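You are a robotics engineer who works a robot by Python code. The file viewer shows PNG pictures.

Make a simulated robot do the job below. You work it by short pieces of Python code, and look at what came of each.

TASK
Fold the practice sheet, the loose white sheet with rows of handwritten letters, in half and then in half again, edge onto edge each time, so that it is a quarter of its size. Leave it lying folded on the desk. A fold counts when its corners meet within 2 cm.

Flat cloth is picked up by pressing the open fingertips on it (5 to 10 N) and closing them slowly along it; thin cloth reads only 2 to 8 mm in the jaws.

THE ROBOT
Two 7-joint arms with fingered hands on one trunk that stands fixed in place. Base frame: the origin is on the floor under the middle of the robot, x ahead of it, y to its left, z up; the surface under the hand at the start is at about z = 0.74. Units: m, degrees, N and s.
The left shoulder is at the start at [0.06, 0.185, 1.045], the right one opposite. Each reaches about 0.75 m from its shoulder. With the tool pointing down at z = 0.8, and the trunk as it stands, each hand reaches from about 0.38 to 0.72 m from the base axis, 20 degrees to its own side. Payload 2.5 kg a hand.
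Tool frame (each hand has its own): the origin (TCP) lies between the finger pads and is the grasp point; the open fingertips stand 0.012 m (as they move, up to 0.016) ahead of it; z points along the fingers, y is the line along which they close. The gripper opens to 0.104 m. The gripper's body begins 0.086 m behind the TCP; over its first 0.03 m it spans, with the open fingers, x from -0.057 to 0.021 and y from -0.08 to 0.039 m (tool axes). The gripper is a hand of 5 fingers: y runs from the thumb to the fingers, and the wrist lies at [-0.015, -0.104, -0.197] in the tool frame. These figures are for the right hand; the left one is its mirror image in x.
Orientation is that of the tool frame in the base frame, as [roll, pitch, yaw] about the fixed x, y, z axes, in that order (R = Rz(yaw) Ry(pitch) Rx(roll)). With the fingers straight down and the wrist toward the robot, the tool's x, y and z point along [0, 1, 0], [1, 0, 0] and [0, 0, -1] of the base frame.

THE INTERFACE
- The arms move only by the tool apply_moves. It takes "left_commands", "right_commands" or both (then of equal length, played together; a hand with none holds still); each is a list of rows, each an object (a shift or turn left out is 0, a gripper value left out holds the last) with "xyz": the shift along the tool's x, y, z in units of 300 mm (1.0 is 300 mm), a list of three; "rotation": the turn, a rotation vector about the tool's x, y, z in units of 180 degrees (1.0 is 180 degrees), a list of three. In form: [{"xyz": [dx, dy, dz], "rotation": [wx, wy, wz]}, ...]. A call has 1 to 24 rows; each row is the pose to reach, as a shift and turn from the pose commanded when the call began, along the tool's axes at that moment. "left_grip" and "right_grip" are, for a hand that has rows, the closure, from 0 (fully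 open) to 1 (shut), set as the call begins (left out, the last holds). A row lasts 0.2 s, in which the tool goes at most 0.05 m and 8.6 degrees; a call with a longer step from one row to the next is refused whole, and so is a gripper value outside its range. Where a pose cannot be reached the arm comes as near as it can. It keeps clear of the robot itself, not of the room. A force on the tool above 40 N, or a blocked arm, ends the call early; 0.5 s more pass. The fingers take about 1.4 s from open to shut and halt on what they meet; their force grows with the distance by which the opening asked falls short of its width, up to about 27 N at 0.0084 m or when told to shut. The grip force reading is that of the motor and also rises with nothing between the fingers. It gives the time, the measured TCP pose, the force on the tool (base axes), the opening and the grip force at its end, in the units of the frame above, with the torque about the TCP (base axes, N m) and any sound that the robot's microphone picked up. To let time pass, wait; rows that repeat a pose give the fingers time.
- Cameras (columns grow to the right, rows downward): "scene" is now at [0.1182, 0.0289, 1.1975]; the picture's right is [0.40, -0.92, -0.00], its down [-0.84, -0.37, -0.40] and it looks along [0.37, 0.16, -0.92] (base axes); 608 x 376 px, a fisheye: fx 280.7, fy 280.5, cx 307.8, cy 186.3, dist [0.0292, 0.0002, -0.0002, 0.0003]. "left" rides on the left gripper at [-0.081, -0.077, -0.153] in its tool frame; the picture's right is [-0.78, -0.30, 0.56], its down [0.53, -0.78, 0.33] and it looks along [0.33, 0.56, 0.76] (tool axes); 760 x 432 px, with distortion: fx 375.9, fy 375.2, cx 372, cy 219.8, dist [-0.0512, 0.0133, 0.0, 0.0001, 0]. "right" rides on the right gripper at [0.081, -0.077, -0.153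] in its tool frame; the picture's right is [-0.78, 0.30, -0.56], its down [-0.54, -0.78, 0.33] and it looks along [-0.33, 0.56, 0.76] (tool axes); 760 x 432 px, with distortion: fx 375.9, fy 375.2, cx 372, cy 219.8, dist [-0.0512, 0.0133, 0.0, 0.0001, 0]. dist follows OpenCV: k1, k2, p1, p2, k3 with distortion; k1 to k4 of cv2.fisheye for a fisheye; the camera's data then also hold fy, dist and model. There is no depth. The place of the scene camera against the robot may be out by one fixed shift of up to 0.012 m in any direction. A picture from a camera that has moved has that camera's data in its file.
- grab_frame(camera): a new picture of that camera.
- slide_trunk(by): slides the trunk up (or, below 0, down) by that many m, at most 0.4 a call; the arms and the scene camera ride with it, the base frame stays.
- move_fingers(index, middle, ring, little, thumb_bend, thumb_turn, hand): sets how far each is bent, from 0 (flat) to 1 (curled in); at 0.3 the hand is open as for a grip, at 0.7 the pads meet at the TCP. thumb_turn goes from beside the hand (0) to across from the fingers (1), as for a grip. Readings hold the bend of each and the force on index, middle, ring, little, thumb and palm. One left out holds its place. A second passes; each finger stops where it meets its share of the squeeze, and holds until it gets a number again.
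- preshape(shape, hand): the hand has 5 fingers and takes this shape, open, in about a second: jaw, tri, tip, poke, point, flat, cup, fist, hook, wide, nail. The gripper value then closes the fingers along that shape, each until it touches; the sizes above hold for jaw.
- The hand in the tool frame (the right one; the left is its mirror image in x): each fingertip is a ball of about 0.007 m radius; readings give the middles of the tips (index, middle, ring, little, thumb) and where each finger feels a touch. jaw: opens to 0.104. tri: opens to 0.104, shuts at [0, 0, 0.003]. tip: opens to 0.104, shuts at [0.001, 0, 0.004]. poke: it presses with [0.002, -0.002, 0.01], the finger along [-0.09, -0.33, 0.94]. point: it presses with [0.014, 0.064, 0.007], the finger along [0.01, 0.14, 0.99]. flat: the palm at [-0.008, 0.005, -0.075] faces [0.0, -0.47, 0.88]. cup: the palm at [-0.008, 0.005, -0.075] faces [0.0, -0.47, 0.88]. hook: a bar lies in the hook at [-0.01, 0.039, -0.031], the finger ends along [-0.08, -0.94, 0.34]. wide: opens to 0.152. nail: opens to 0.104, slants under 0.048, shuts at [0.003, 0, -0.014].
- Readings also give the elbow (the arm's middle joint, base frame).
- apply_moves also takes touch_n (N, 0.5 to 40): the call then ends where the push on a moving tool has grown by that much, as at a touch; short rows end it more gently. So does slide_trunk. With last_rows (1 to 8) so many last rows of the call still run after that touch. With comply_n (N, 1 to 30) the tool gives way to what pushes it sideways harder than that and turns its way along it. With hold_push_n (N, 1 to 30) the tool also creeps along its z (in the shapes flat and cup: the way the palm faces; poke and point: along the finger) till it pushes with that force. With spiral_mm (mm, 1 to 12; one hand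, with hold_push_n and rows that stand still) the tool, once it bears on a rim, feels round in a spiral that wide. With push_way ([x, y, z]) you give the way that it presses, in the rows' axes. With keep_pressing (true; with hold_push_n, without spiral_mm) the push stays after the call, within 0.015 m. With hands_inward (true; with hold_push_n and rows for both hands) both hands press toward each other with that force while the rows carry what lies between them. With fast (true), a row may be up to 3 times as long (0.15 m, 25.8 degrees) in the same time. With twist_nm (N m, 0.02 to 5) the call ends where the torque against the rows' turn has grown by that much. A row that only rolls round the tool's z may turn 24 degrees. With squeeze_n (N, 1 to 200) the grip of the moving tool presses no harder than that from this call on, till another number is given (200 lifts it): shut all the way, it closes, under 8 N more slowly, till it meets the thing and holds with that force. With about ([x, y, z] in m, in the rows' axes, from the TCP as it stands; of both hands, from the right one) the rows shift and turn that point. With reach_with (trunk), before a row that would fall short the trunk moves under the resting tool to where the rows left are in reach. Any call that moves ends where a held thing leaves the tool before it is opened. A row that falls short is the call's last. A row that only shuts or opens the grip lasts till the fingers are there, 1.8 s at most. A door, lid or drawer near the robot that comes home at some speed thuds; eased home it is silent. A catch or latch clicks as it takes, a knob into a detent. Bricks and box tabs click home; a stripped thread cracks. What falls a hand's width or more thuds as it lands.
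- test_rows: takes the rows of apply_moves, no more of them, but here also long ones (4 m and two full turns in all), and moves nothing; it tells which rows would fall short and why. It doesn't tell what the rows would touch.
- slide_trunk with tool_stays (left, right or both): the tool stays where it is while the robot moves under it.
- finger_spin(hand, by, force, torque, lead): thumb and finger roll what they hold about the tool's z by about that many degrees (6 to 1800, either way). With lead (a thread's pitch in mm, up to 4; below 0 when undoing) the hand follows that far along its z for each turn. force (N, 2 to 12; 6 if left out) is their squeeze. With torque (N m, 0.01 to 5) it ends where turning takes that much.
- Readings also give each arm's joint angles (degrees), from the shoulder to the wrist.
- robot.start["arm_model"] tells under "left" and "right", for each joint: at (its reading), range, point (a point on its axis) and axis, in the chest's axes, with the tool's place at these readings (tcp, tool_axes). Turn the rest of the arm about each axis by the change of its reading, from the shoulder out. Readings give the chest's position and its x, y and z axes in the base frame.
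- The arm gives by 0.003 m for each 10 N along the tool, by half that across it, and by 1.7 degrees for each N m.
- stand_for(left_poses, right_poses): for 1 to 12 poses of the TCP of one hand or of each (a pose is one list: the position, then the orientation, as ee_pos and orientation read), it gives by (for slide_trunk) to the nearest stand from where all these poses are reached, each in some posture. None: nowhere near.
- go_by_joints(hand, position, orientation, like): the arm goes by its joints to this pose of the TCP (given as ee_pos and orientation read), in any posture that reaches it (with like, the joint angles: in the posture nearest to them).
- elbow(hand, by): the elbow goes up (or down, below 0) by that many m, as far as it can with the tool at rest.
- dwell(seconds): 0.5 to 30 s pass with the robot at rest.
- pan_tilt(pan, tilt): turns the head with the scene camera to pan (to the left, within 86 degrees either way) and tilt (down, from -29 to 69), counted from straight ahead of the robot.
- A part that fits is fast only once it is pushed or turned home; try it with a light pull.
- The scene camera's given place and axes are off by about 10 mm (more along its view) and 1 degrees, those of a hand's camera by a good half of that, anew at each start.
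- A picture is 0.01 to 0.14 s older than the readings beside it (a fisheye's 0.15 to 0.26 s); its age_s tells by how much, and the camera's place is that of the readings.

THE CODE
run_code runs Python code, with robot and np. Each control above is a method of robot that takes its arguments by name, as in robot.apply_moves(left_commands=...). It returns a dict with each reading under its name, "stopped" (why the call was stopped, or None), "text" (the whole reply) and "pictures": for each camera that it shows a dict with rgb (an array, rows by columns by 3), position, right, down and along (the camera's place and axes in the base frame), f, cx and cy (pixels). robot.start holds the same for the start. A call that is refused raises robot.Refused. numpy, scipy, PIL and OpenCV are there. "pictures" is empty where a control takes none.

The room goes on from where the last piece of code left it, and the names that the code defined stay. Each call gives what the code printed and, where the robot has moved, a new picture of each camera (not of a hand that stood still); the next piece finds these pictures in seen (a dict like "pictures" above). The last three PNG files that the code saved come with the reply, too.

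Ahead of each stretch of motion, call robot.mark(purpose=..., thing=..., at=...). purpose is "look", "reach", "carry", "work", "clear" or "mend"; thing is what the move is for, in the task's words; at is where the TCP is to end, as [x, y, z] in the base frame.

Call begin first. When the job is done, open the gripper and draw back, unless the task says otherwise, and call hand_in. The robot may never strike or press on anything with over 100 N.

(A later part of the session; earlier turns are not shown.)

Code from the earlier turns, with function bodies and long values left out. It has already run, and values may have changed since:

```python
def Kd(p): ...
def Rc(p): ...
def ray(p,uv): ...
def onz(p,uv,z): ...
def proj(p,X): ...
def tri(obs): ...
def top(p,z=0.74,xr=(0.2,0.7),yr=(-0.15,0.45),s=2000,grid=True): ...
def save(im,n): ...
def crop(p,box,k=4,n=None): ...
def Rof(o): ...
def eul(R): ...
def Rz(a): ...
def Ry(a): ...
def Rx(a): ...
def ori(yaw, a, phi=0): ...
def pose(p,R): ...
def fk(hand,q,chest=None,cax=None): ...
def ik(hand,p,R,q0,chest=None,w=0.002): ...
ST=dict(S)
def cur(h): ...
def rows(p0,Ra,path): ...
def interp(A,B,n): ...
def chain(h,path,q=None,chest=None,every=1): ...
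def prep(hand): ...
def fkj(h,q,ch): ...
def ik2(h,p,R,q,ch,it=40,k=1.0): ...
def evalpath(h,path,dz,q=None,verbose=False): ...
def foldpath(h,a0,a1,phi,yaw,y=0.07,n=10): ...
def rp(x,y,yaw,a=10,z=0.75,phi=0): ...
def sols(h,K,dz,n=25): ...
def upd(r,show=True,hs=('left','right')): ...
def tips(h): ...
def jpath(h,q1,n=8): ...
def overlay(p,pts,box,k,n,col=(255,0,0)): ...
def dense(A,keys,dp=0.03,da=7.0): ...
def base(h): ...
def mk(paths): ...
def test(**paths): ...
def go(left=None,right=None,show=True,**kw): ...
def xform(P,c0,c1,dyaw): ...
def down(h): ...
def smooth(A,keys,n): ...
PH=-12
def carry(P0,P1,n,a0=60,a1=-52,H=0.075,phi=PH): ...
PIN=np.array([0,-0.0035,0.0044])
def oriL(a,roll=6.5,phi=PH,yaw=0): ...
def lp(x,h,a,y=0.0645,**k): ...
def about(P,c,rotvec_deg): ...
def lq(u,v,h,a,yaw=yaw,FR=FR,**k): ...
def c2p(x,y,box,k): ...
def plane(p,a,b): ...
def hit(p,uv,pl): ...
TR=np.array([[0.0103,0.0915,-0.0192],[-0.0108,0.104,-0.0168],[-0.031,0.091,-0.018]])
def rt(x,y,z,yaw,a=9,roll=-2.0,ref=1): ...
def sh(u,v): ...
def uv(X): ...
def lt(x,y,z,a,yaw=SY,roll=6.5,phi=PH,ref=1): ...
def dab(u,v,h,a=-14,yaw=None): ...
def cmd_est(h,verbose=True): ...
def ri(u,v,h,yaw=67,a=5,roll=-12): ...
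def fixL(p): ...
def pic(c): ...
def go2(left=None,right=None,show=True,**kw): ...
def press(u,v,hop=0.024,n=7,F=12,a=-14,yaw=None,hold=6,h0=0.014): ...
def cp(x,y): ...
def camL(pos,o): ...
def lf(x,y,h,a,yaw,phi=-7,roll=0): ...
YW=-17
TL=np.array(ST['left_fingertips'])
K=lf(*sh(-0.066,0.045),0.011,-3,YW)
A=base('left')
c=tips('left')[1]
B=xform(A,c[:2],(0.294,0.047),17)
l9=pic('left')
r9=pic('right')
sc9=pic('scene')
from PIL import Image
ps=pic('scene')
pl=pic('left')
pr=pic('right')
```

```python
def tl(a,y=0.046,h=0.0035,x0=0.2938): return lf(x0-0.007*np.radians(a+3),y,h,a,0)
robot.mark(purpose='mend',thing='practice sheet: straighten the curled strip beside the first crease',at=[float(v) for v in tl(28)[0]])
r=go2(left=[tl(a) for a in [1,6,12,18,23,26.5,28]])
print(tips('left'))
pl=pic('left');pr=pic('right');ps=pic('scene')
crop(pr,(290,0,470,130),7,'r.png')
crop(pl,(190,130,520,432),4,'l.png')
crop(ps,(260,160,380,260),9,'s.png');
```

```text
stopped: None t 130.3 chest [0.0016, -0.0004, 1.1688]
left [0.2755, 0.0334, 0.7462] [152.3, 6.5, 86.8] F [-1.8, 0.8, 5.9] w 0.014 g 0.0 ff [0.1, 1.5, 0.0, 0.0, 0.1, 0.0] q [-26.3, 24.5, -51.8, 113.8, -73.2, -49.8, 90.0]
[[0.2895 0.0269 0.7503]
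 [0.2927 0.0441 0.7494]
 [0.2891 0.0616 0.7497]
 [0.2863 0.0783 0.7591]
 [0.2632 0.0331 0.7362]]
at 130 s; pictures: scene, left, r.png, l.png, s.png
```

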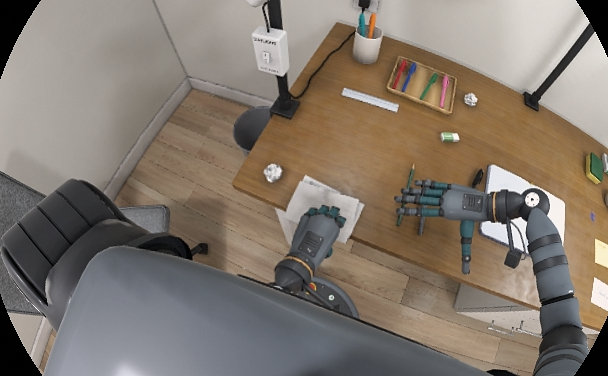

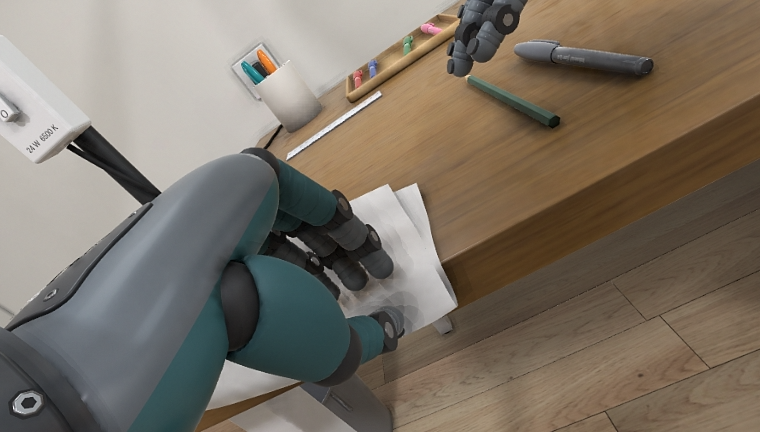

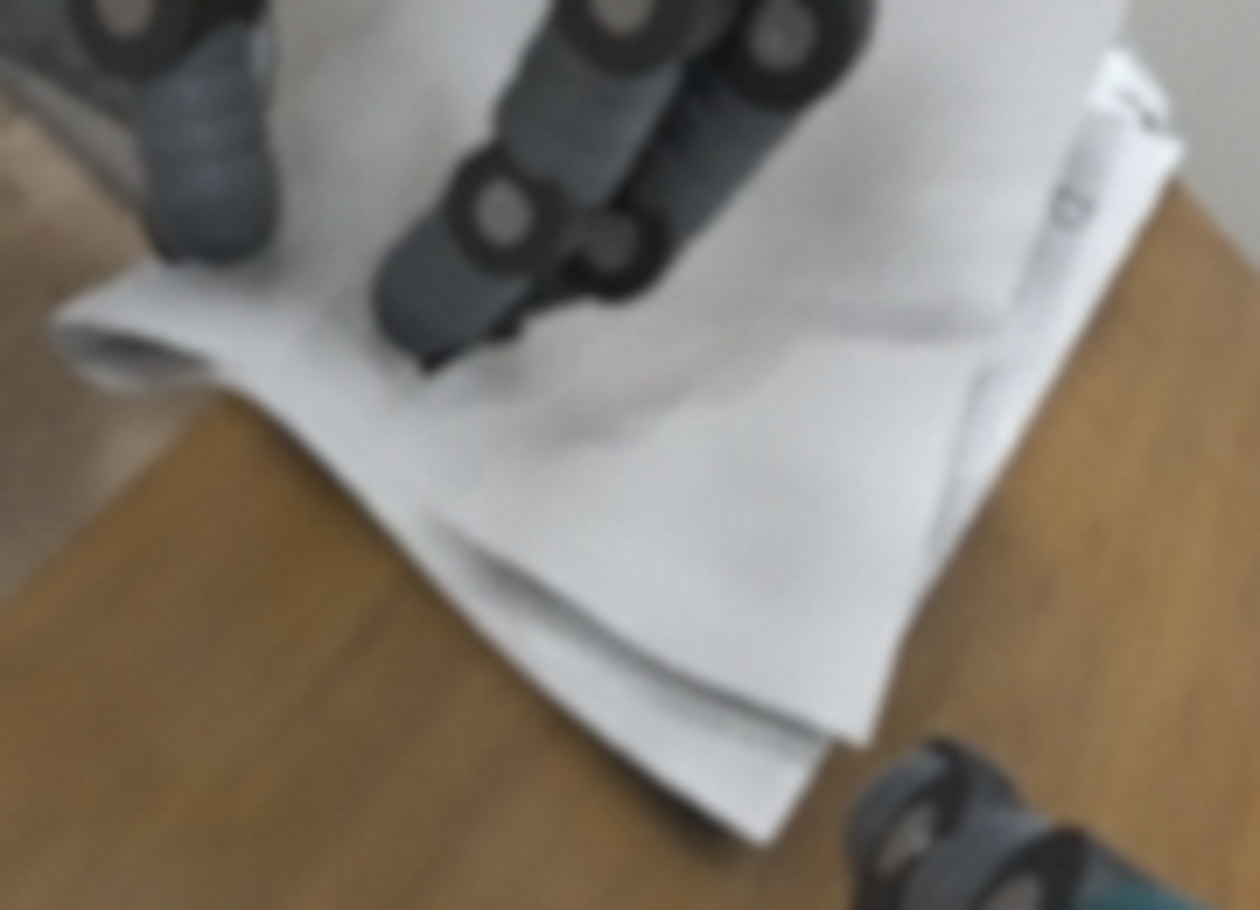

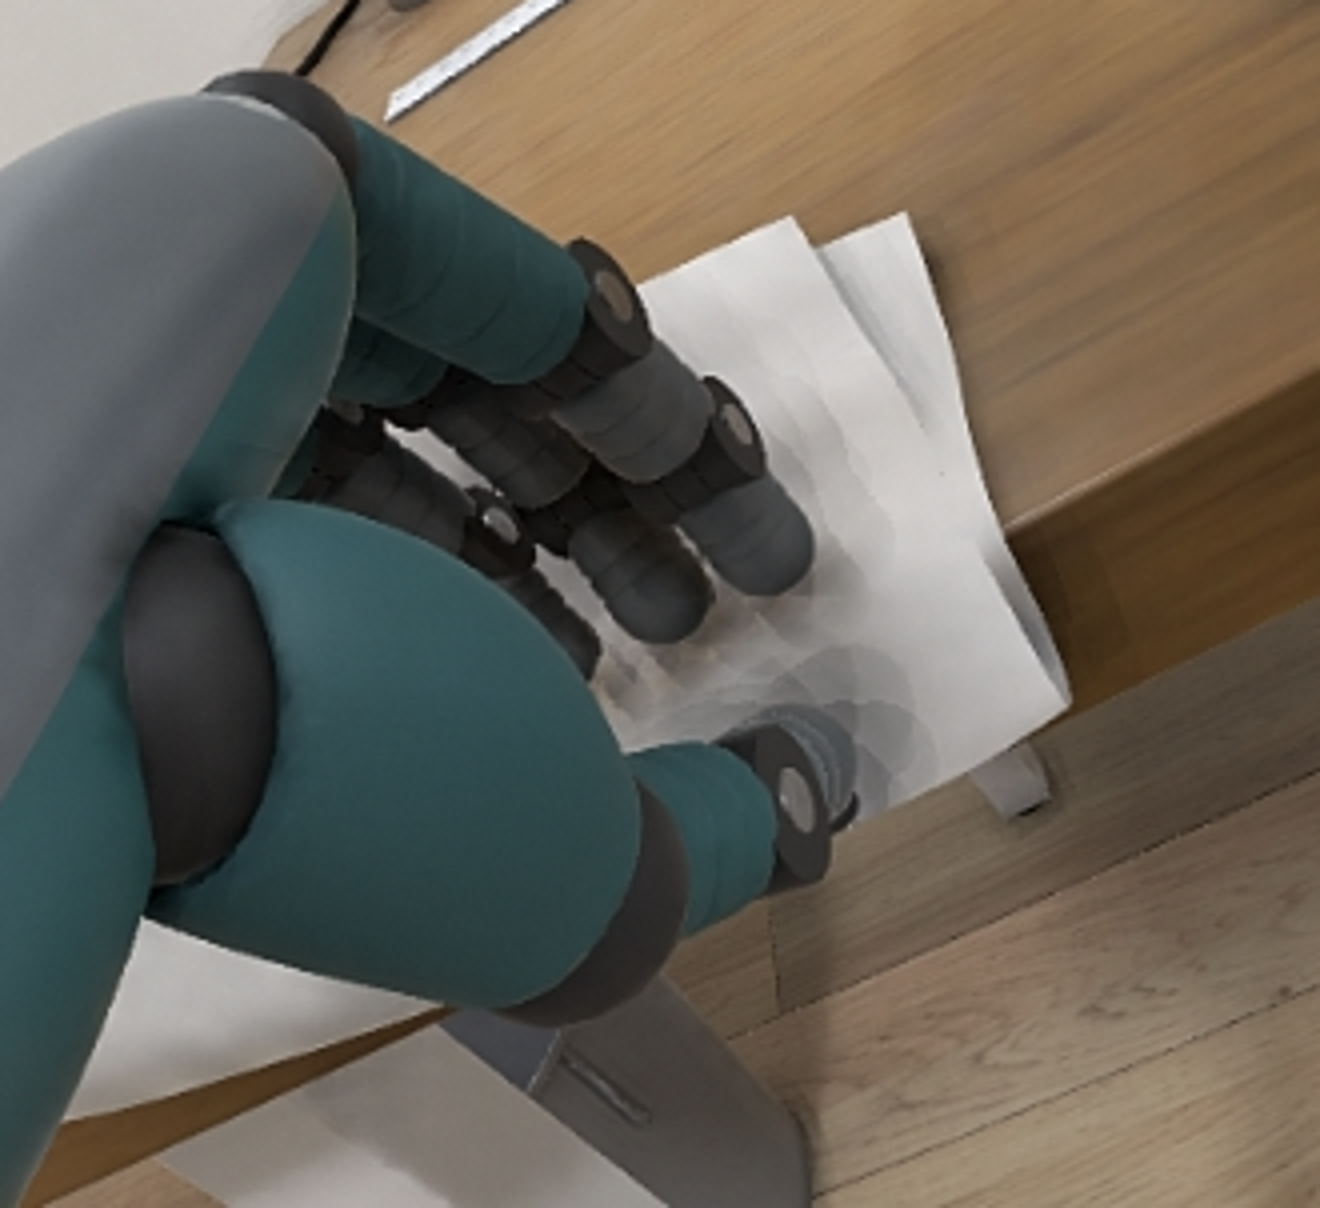

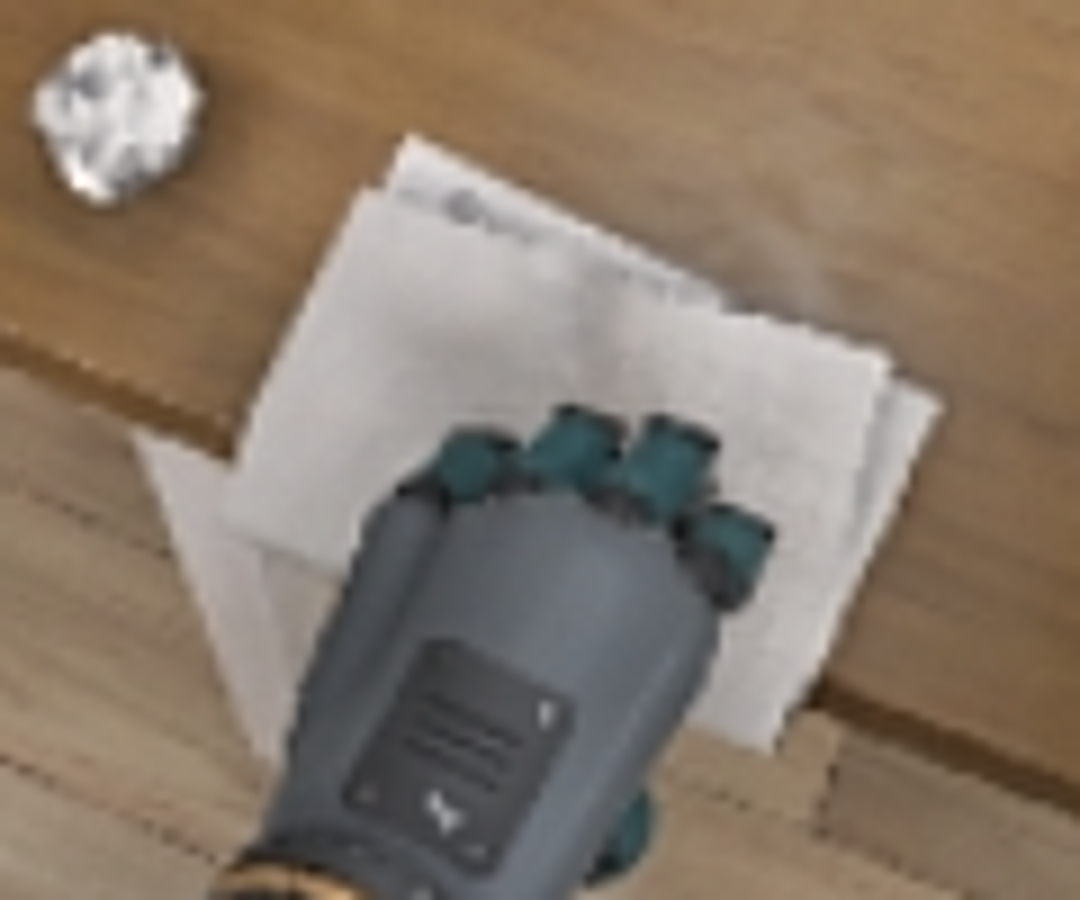

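```python
robot.mark(purpose='mend',thing='practice sheet: straighten the curled strip beside the first crease',at=[float(v) for v in tl(41)[0]])
r=go2(left=[tl(a,x0=0.2938+0.0015*(a-28)/13) for a in [32,37,40,41]])
print(tips('left'))
pl=pic('left');pr=pic('right');ps=pic('scene')
crop(pr,(290,0,470,130),7,'r.png')
crop(pl,(190,130,520,432),4,'l.png')
crop(ps,(260,160,380,260),9,'s.png');
```

```text
stopped: None t 131.6 chest [0.0018, -0.0007, 1.1688]
left [0.2762, 0.0347, 0.743] [139.6, 5.2, 85.5] F [-0.6, -1.0, 5.1] w 0.014 g 0.1 ff [0.0, 0.0, 0.0, 0.0, 0.0, 0.0] q [-24.5, 24.0, -56.1, 101.6, -98.2, -54.5, 112.8]
[[0.289  0.0282 0.7501]
 [0.2909 0.0451 0.7485]
 [0.2887 0.0628 0.7496]
 [0.2839 0.0795 0.7583]
 [0.2664 0.0345 0.7306]]
at 132 s; pictures: scene, left, r.png, l.png, s.png
```

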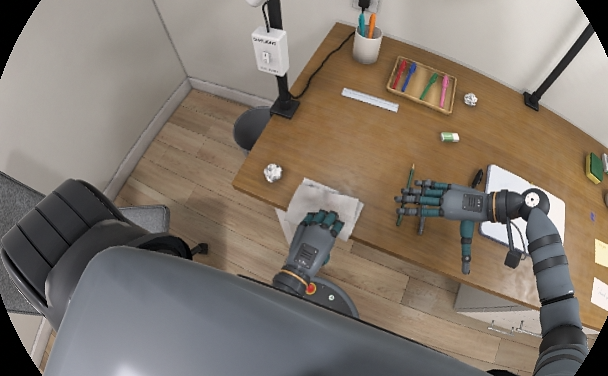

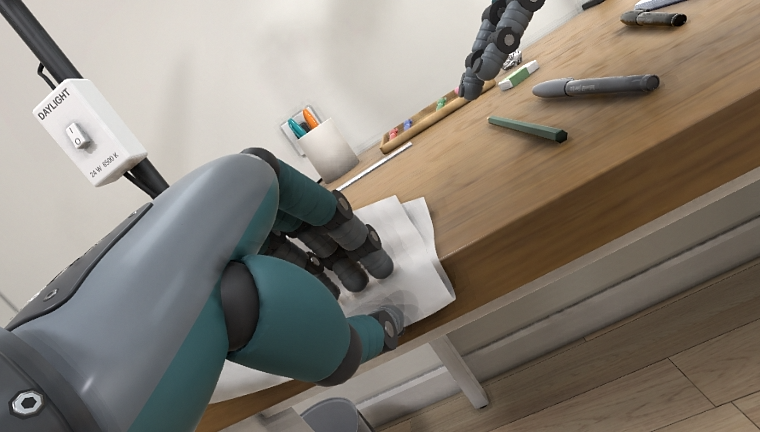

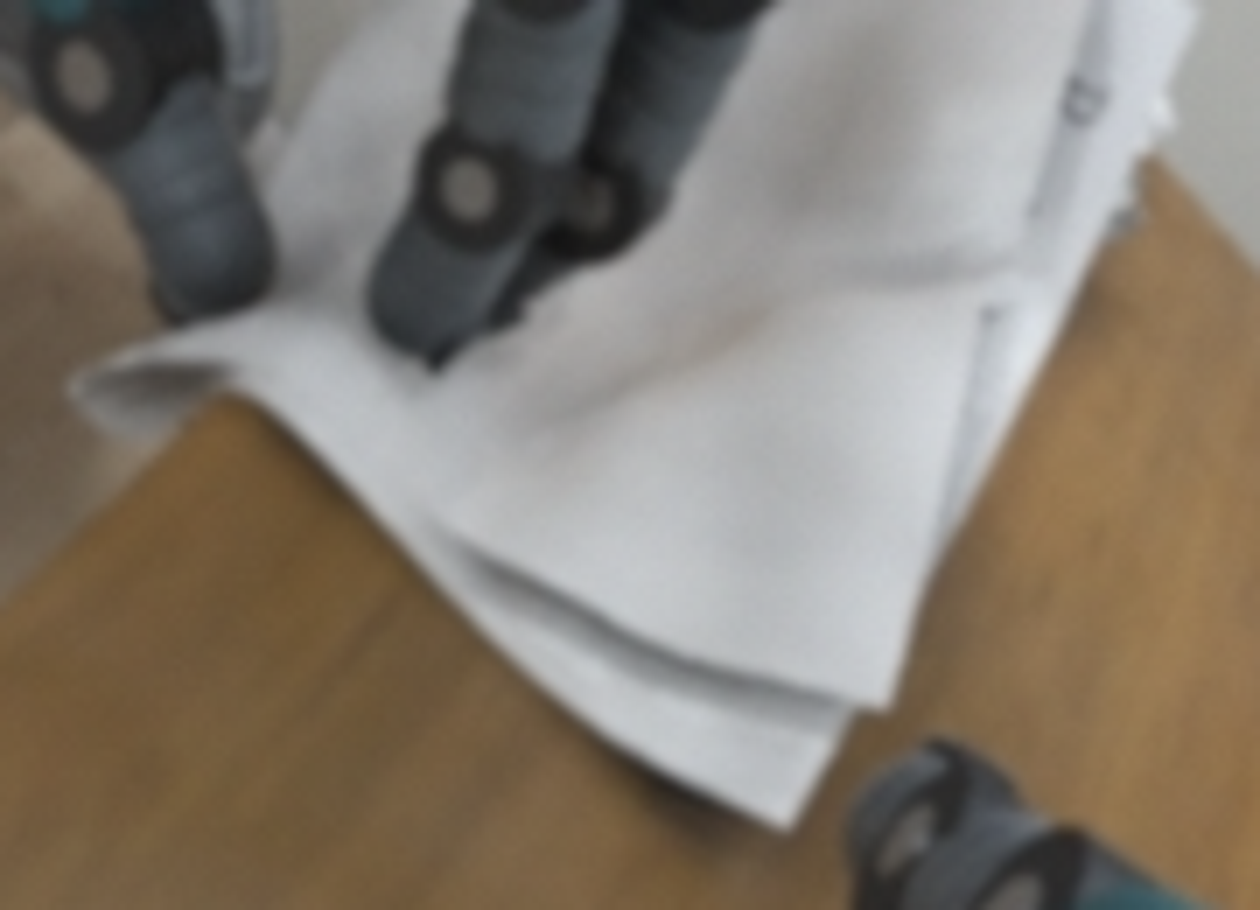

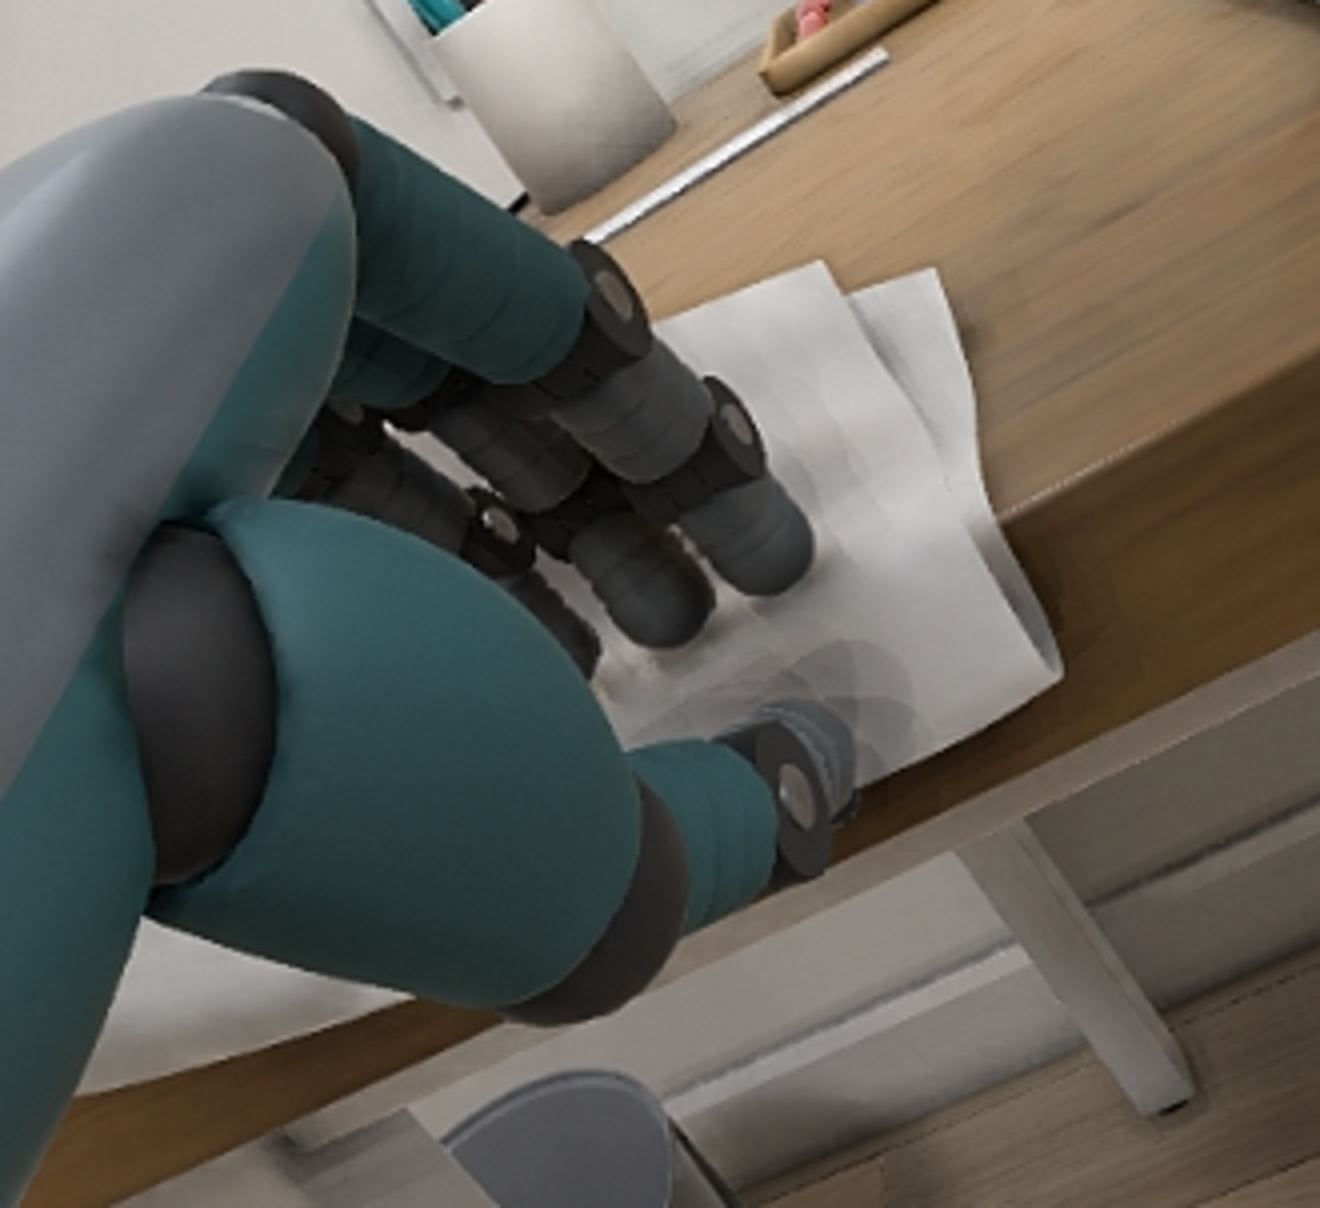

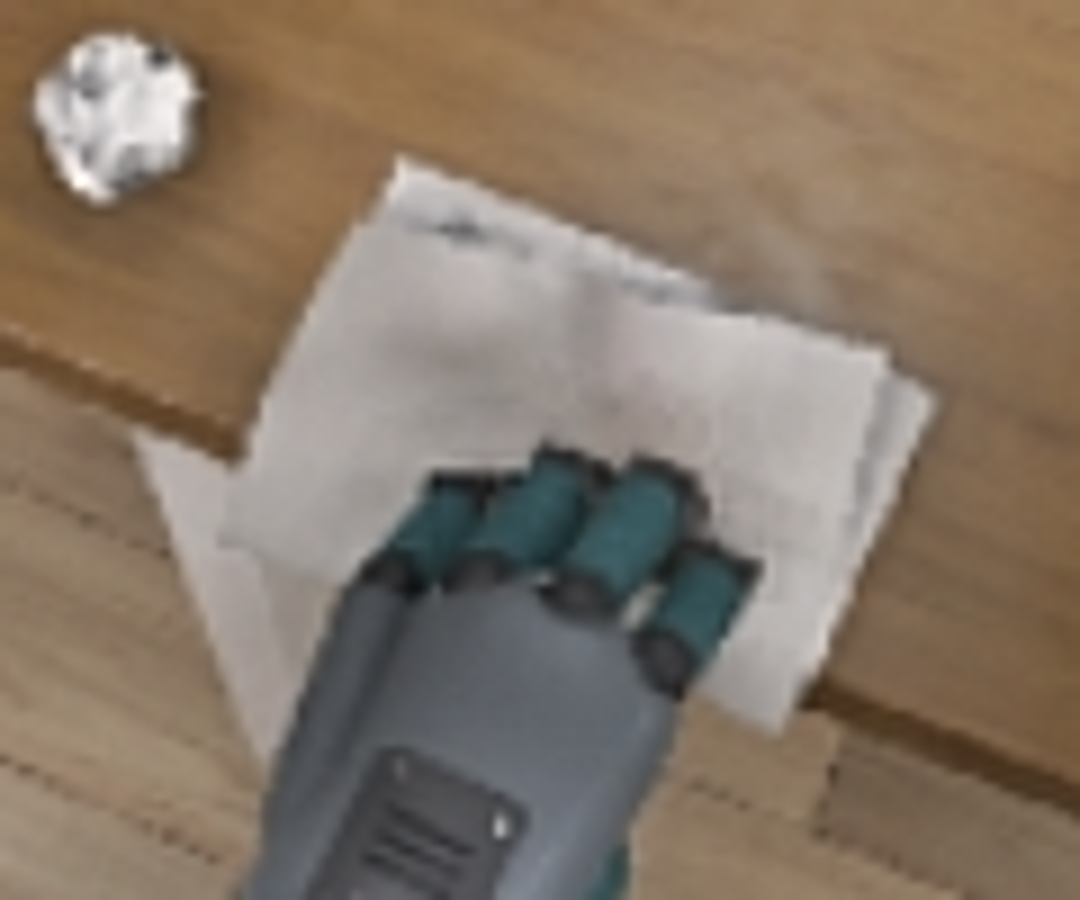

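```python
robot.mark(purpose='mend',thing='practice sheet: let the straightened strip spring back',at=[float(v) for v in tl(-12)[0]])
r=go2(left=[tl(a,x0=0.295,h=0.004) for a in [36,28,20,12,4,-4,-10,-12]])
print(tips('left'))
pl=pic('left');pr=pic('right');ps=pic('scene')
crop(pr,(290,0,470,130),7,'r.png')
crop(pl,(190,130,520,432),4,'l.png')
crop(ps,(260,160,380,260),9,'s.png');
```

```text
stopped: None t 133.8 chest [0.0025, -0.0009, 1.1704]
left [0.2853, 0.0353, 0.7556] [-167.4, 6.8, 91.4] F [0.3, 0.5, 3.4] w 0.0128 g 0.1 ff [0.0, 0.1, 0.0, 0.0, 0.1, 0.1] q [-6.3, 16.6, -40.6, 124.1, -4.5, -86.4, 46.6]
[[0.2986 0.0288 0.7497]
 [0.2962 0.0458 0.7475]
 [0.2988 0.0624 0.7494]
 [0.3022 0.0801 0.7588]
 [0.2695 0.0351 0.7558]]
at 134 s; pictures: scene, left, r.png, l.png, s.png
```

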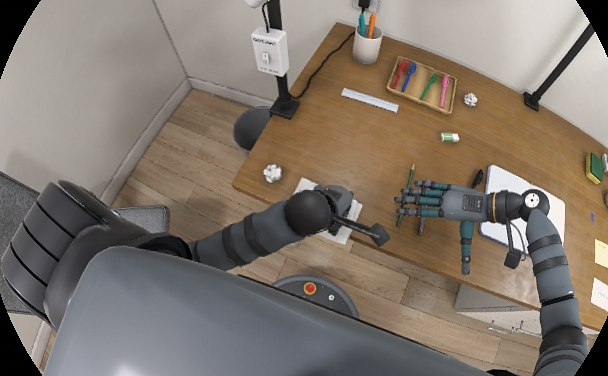

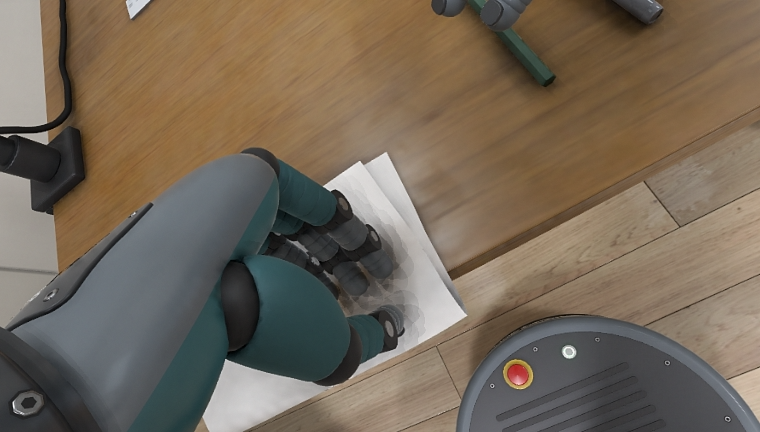

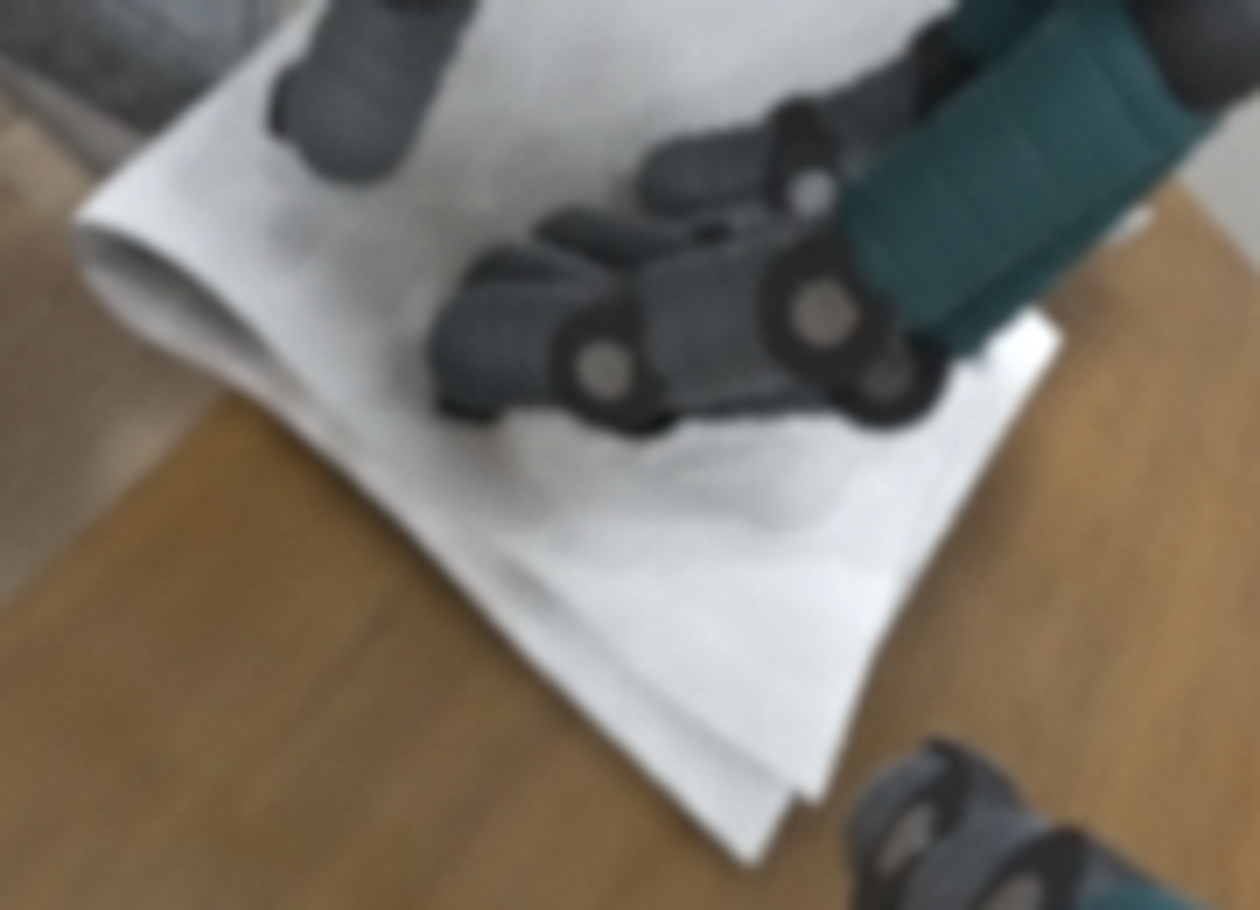

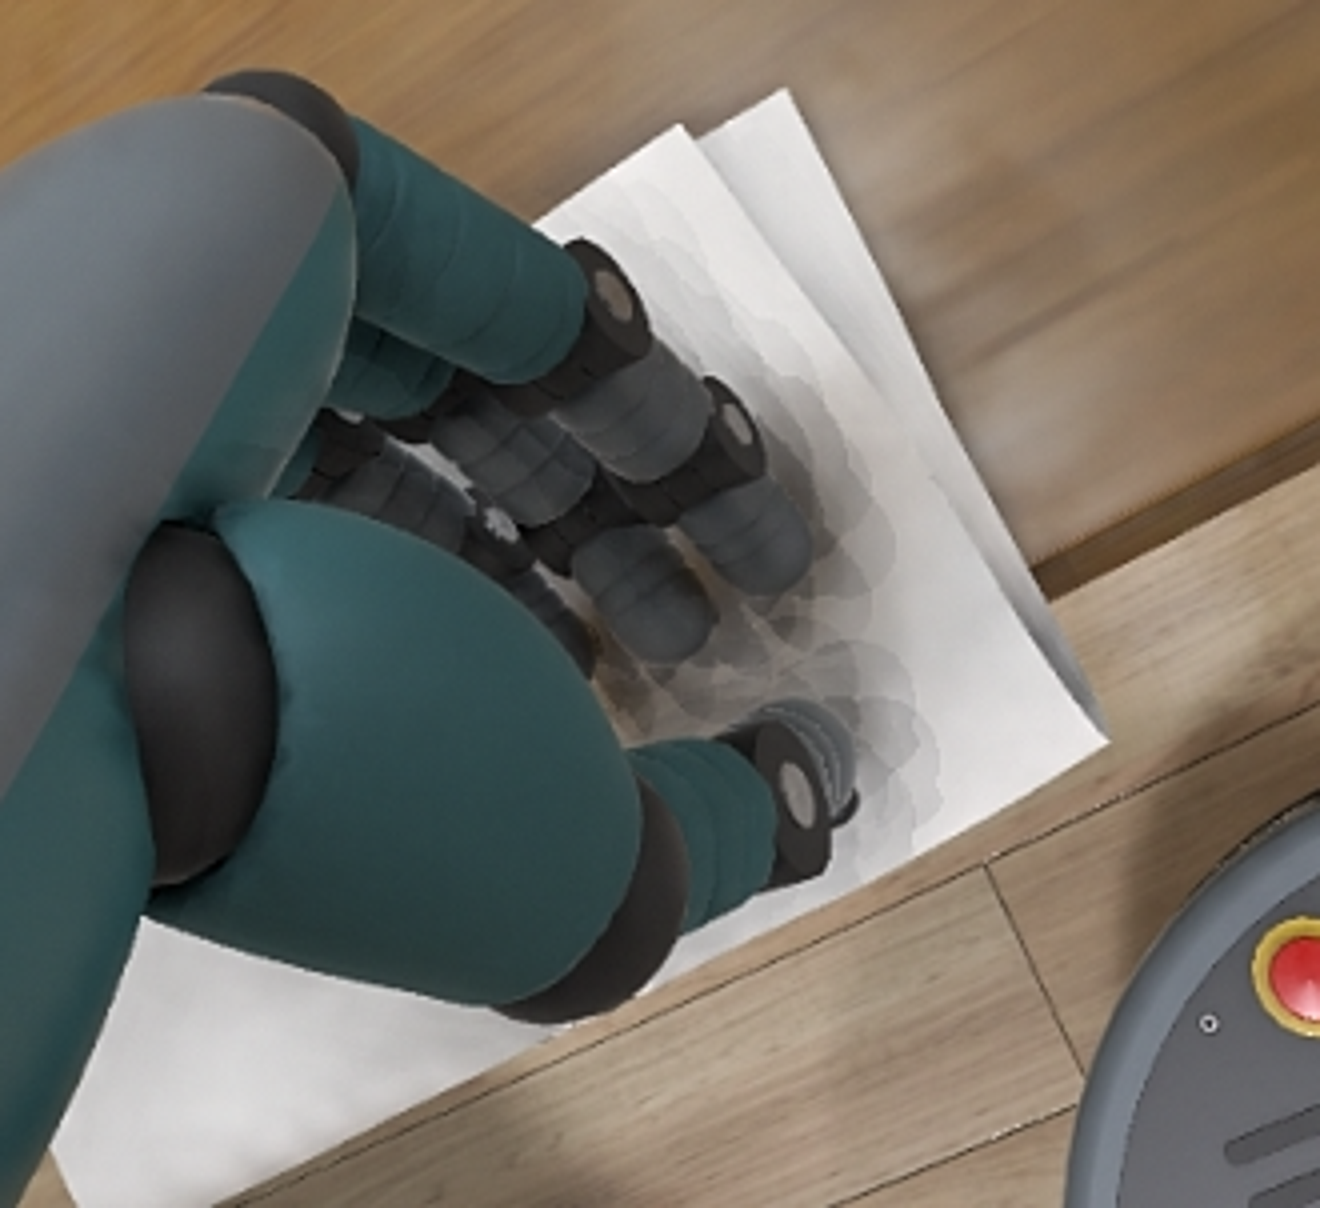

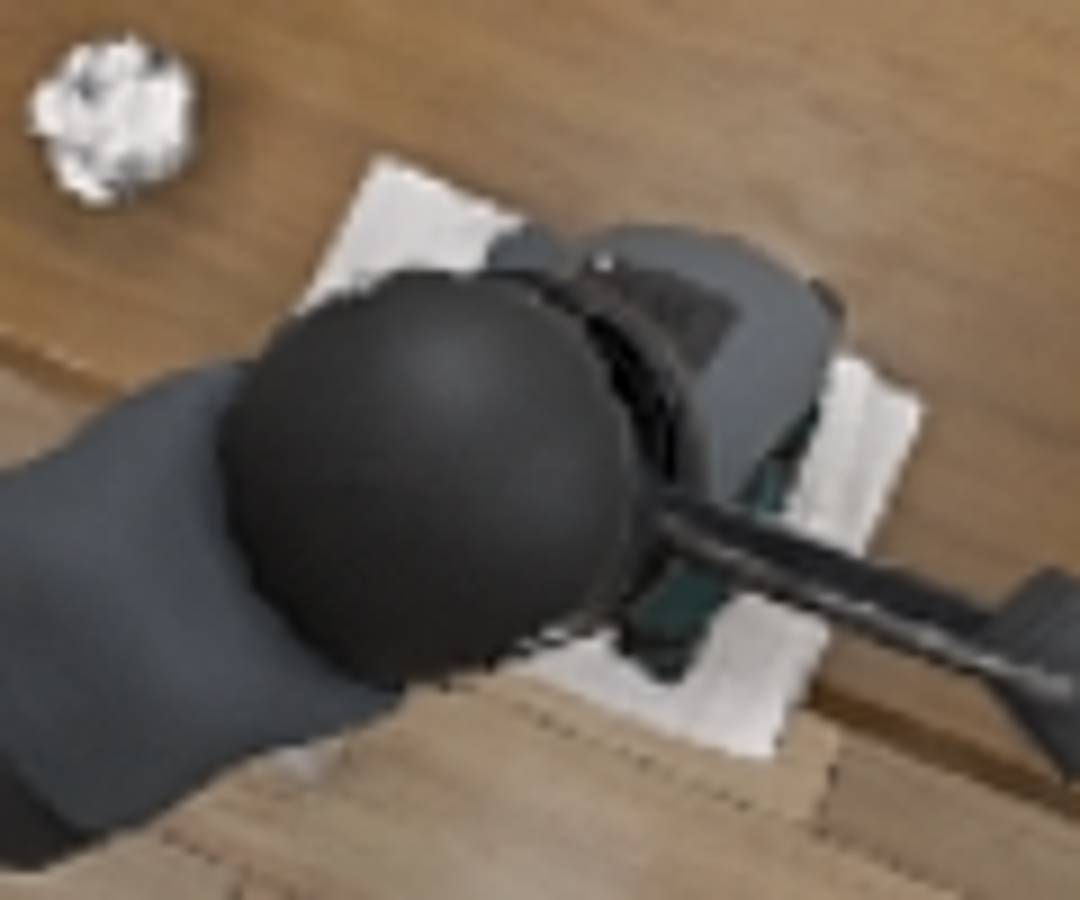

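```python
bl=(190,130,520,432);br=(290,0,470,130);bs=(260,160,380,260)
for nm,a,b in [('LR',(787,90),(752,868)),('UR',(680,125),(820,806)),('CR',(1110,742),(76,218))]:
    X,e=tri([(pl,c2p(*a,bl,4)),(pr,c2p(*b,br,7))]);print(nm,X,e,onz(pl,[c2p(*a,bl,4)],0.742))
print(onz(ps,[c2p(380,158,bs,9),c2p(924,402,bs,9),c2p(772,758,bs,9)],0.742))
save(top(pl,0.743,(0.22,0.42),(-0.04,0.2),4000),'l.png')
save(top(ps,0.743,(0.22,0.42),(-0.04,0.2),4000),'s.png')
```

```text
LR [ 0.3575 -0.001   0.7392] [array([1.9, 2.2]), array([2. , 0.3])] [[ 0.3578 -0.0011  0.742 ]]
UR [0.3606 0.015  0.7422] [array([1.7, 2. ]), array([1.7, 0.2])] [[0.3625 0.0154 0.742 ]]
CR [0.2563 0.0003 0.7395] [array([2.5, 3. ]), array([2.2, 1.3])] [[0.2579 0.0003 0.742 ]]
[[0.3644 0.1516 0.742 ]
 [0.3574 0.0016 0.742 ]
 [0.2595 0.0044 0.742 ]]
at 134 s; pictures: l.png, s.png
```

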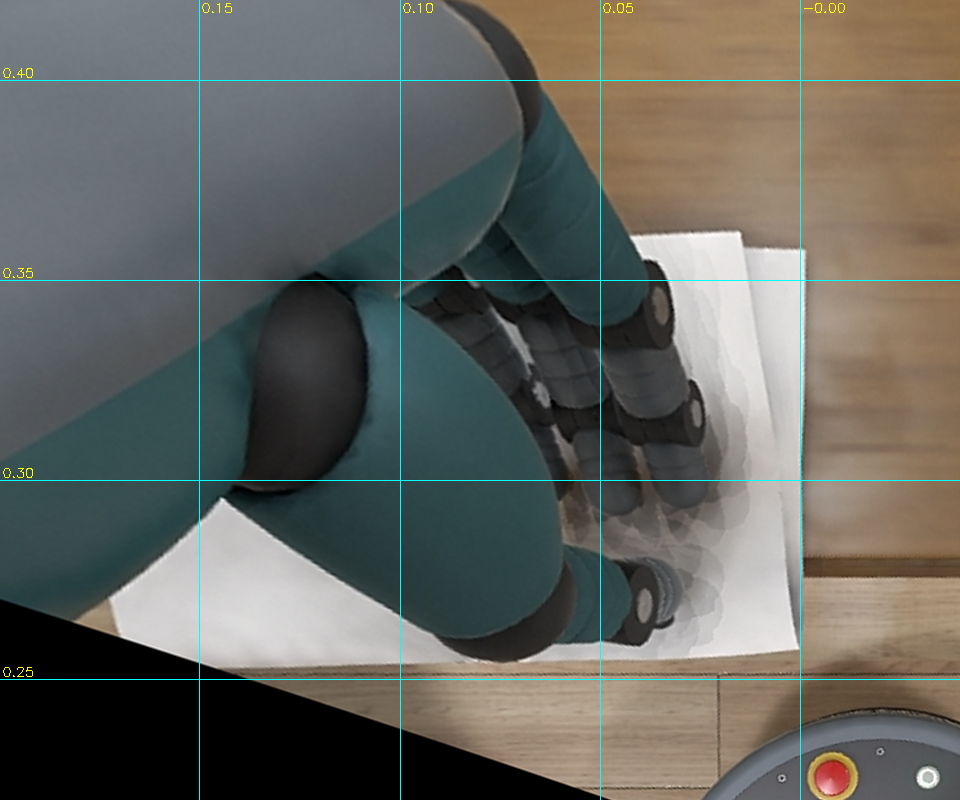

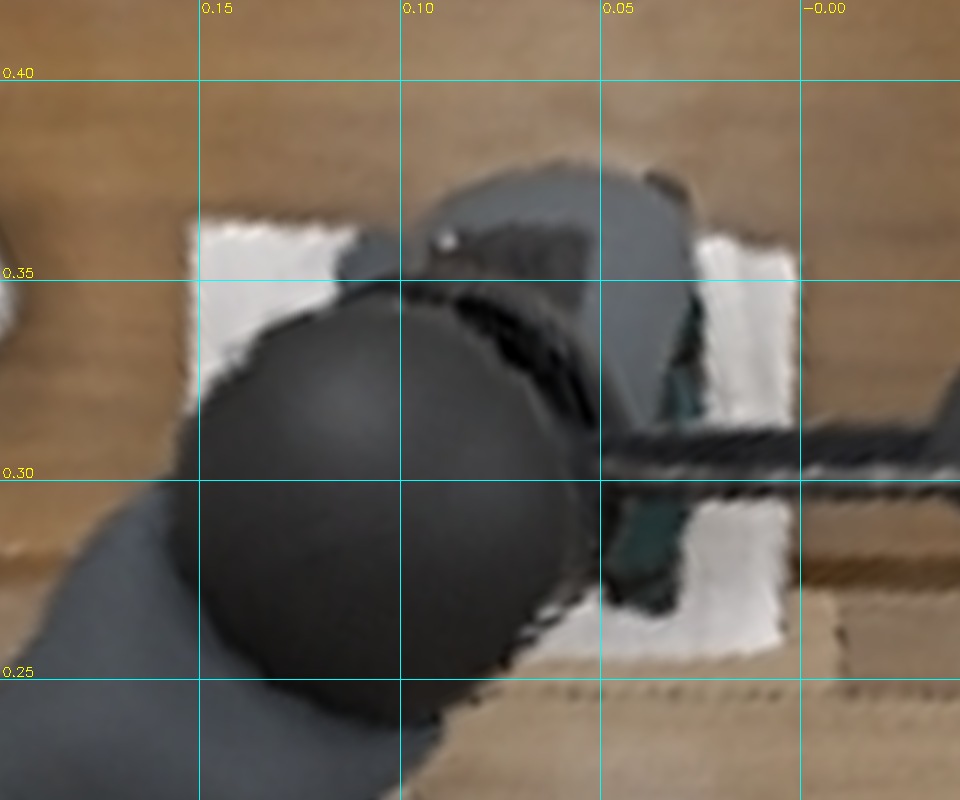

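```python
A=base('left')
T=lf(0.290,0.065,0.048,10,0)
robot.mark(purpose='reach',thing='left half of the practice sheet',at=[float(v) for v in T[0]])
r=go2(left=smooth(A,[lf(0.296,0.047,0.022,-9,0),T],7))
pl=pic('left');pr=pic('right');ps=pic('scene')
crop(pr,(290,0,470,130),7,'r.png')
crop(pl,(190,130,520,432),4,'l.png')
crop(ps,(260,160,380,260),9,'s.png');
```

```text
stopped: None t 135.7 chest [0.0023, -0.0008, 1.1704]
left [0.2757, 0.0548, 0.7931] [170.8, 6.9, 88.7] F [-0.3, 0.3, 0.2] w 0.0132 g 0.2 ff [0.0, 0.0, 0.1, 0.0, 0.1, 0.0] q [-20.6, 26.8, -46.2, 135.7, -30.9, -69.0, 56.7]
at 136 s; pictures: scene, left, r.png, l.png, s.png
```

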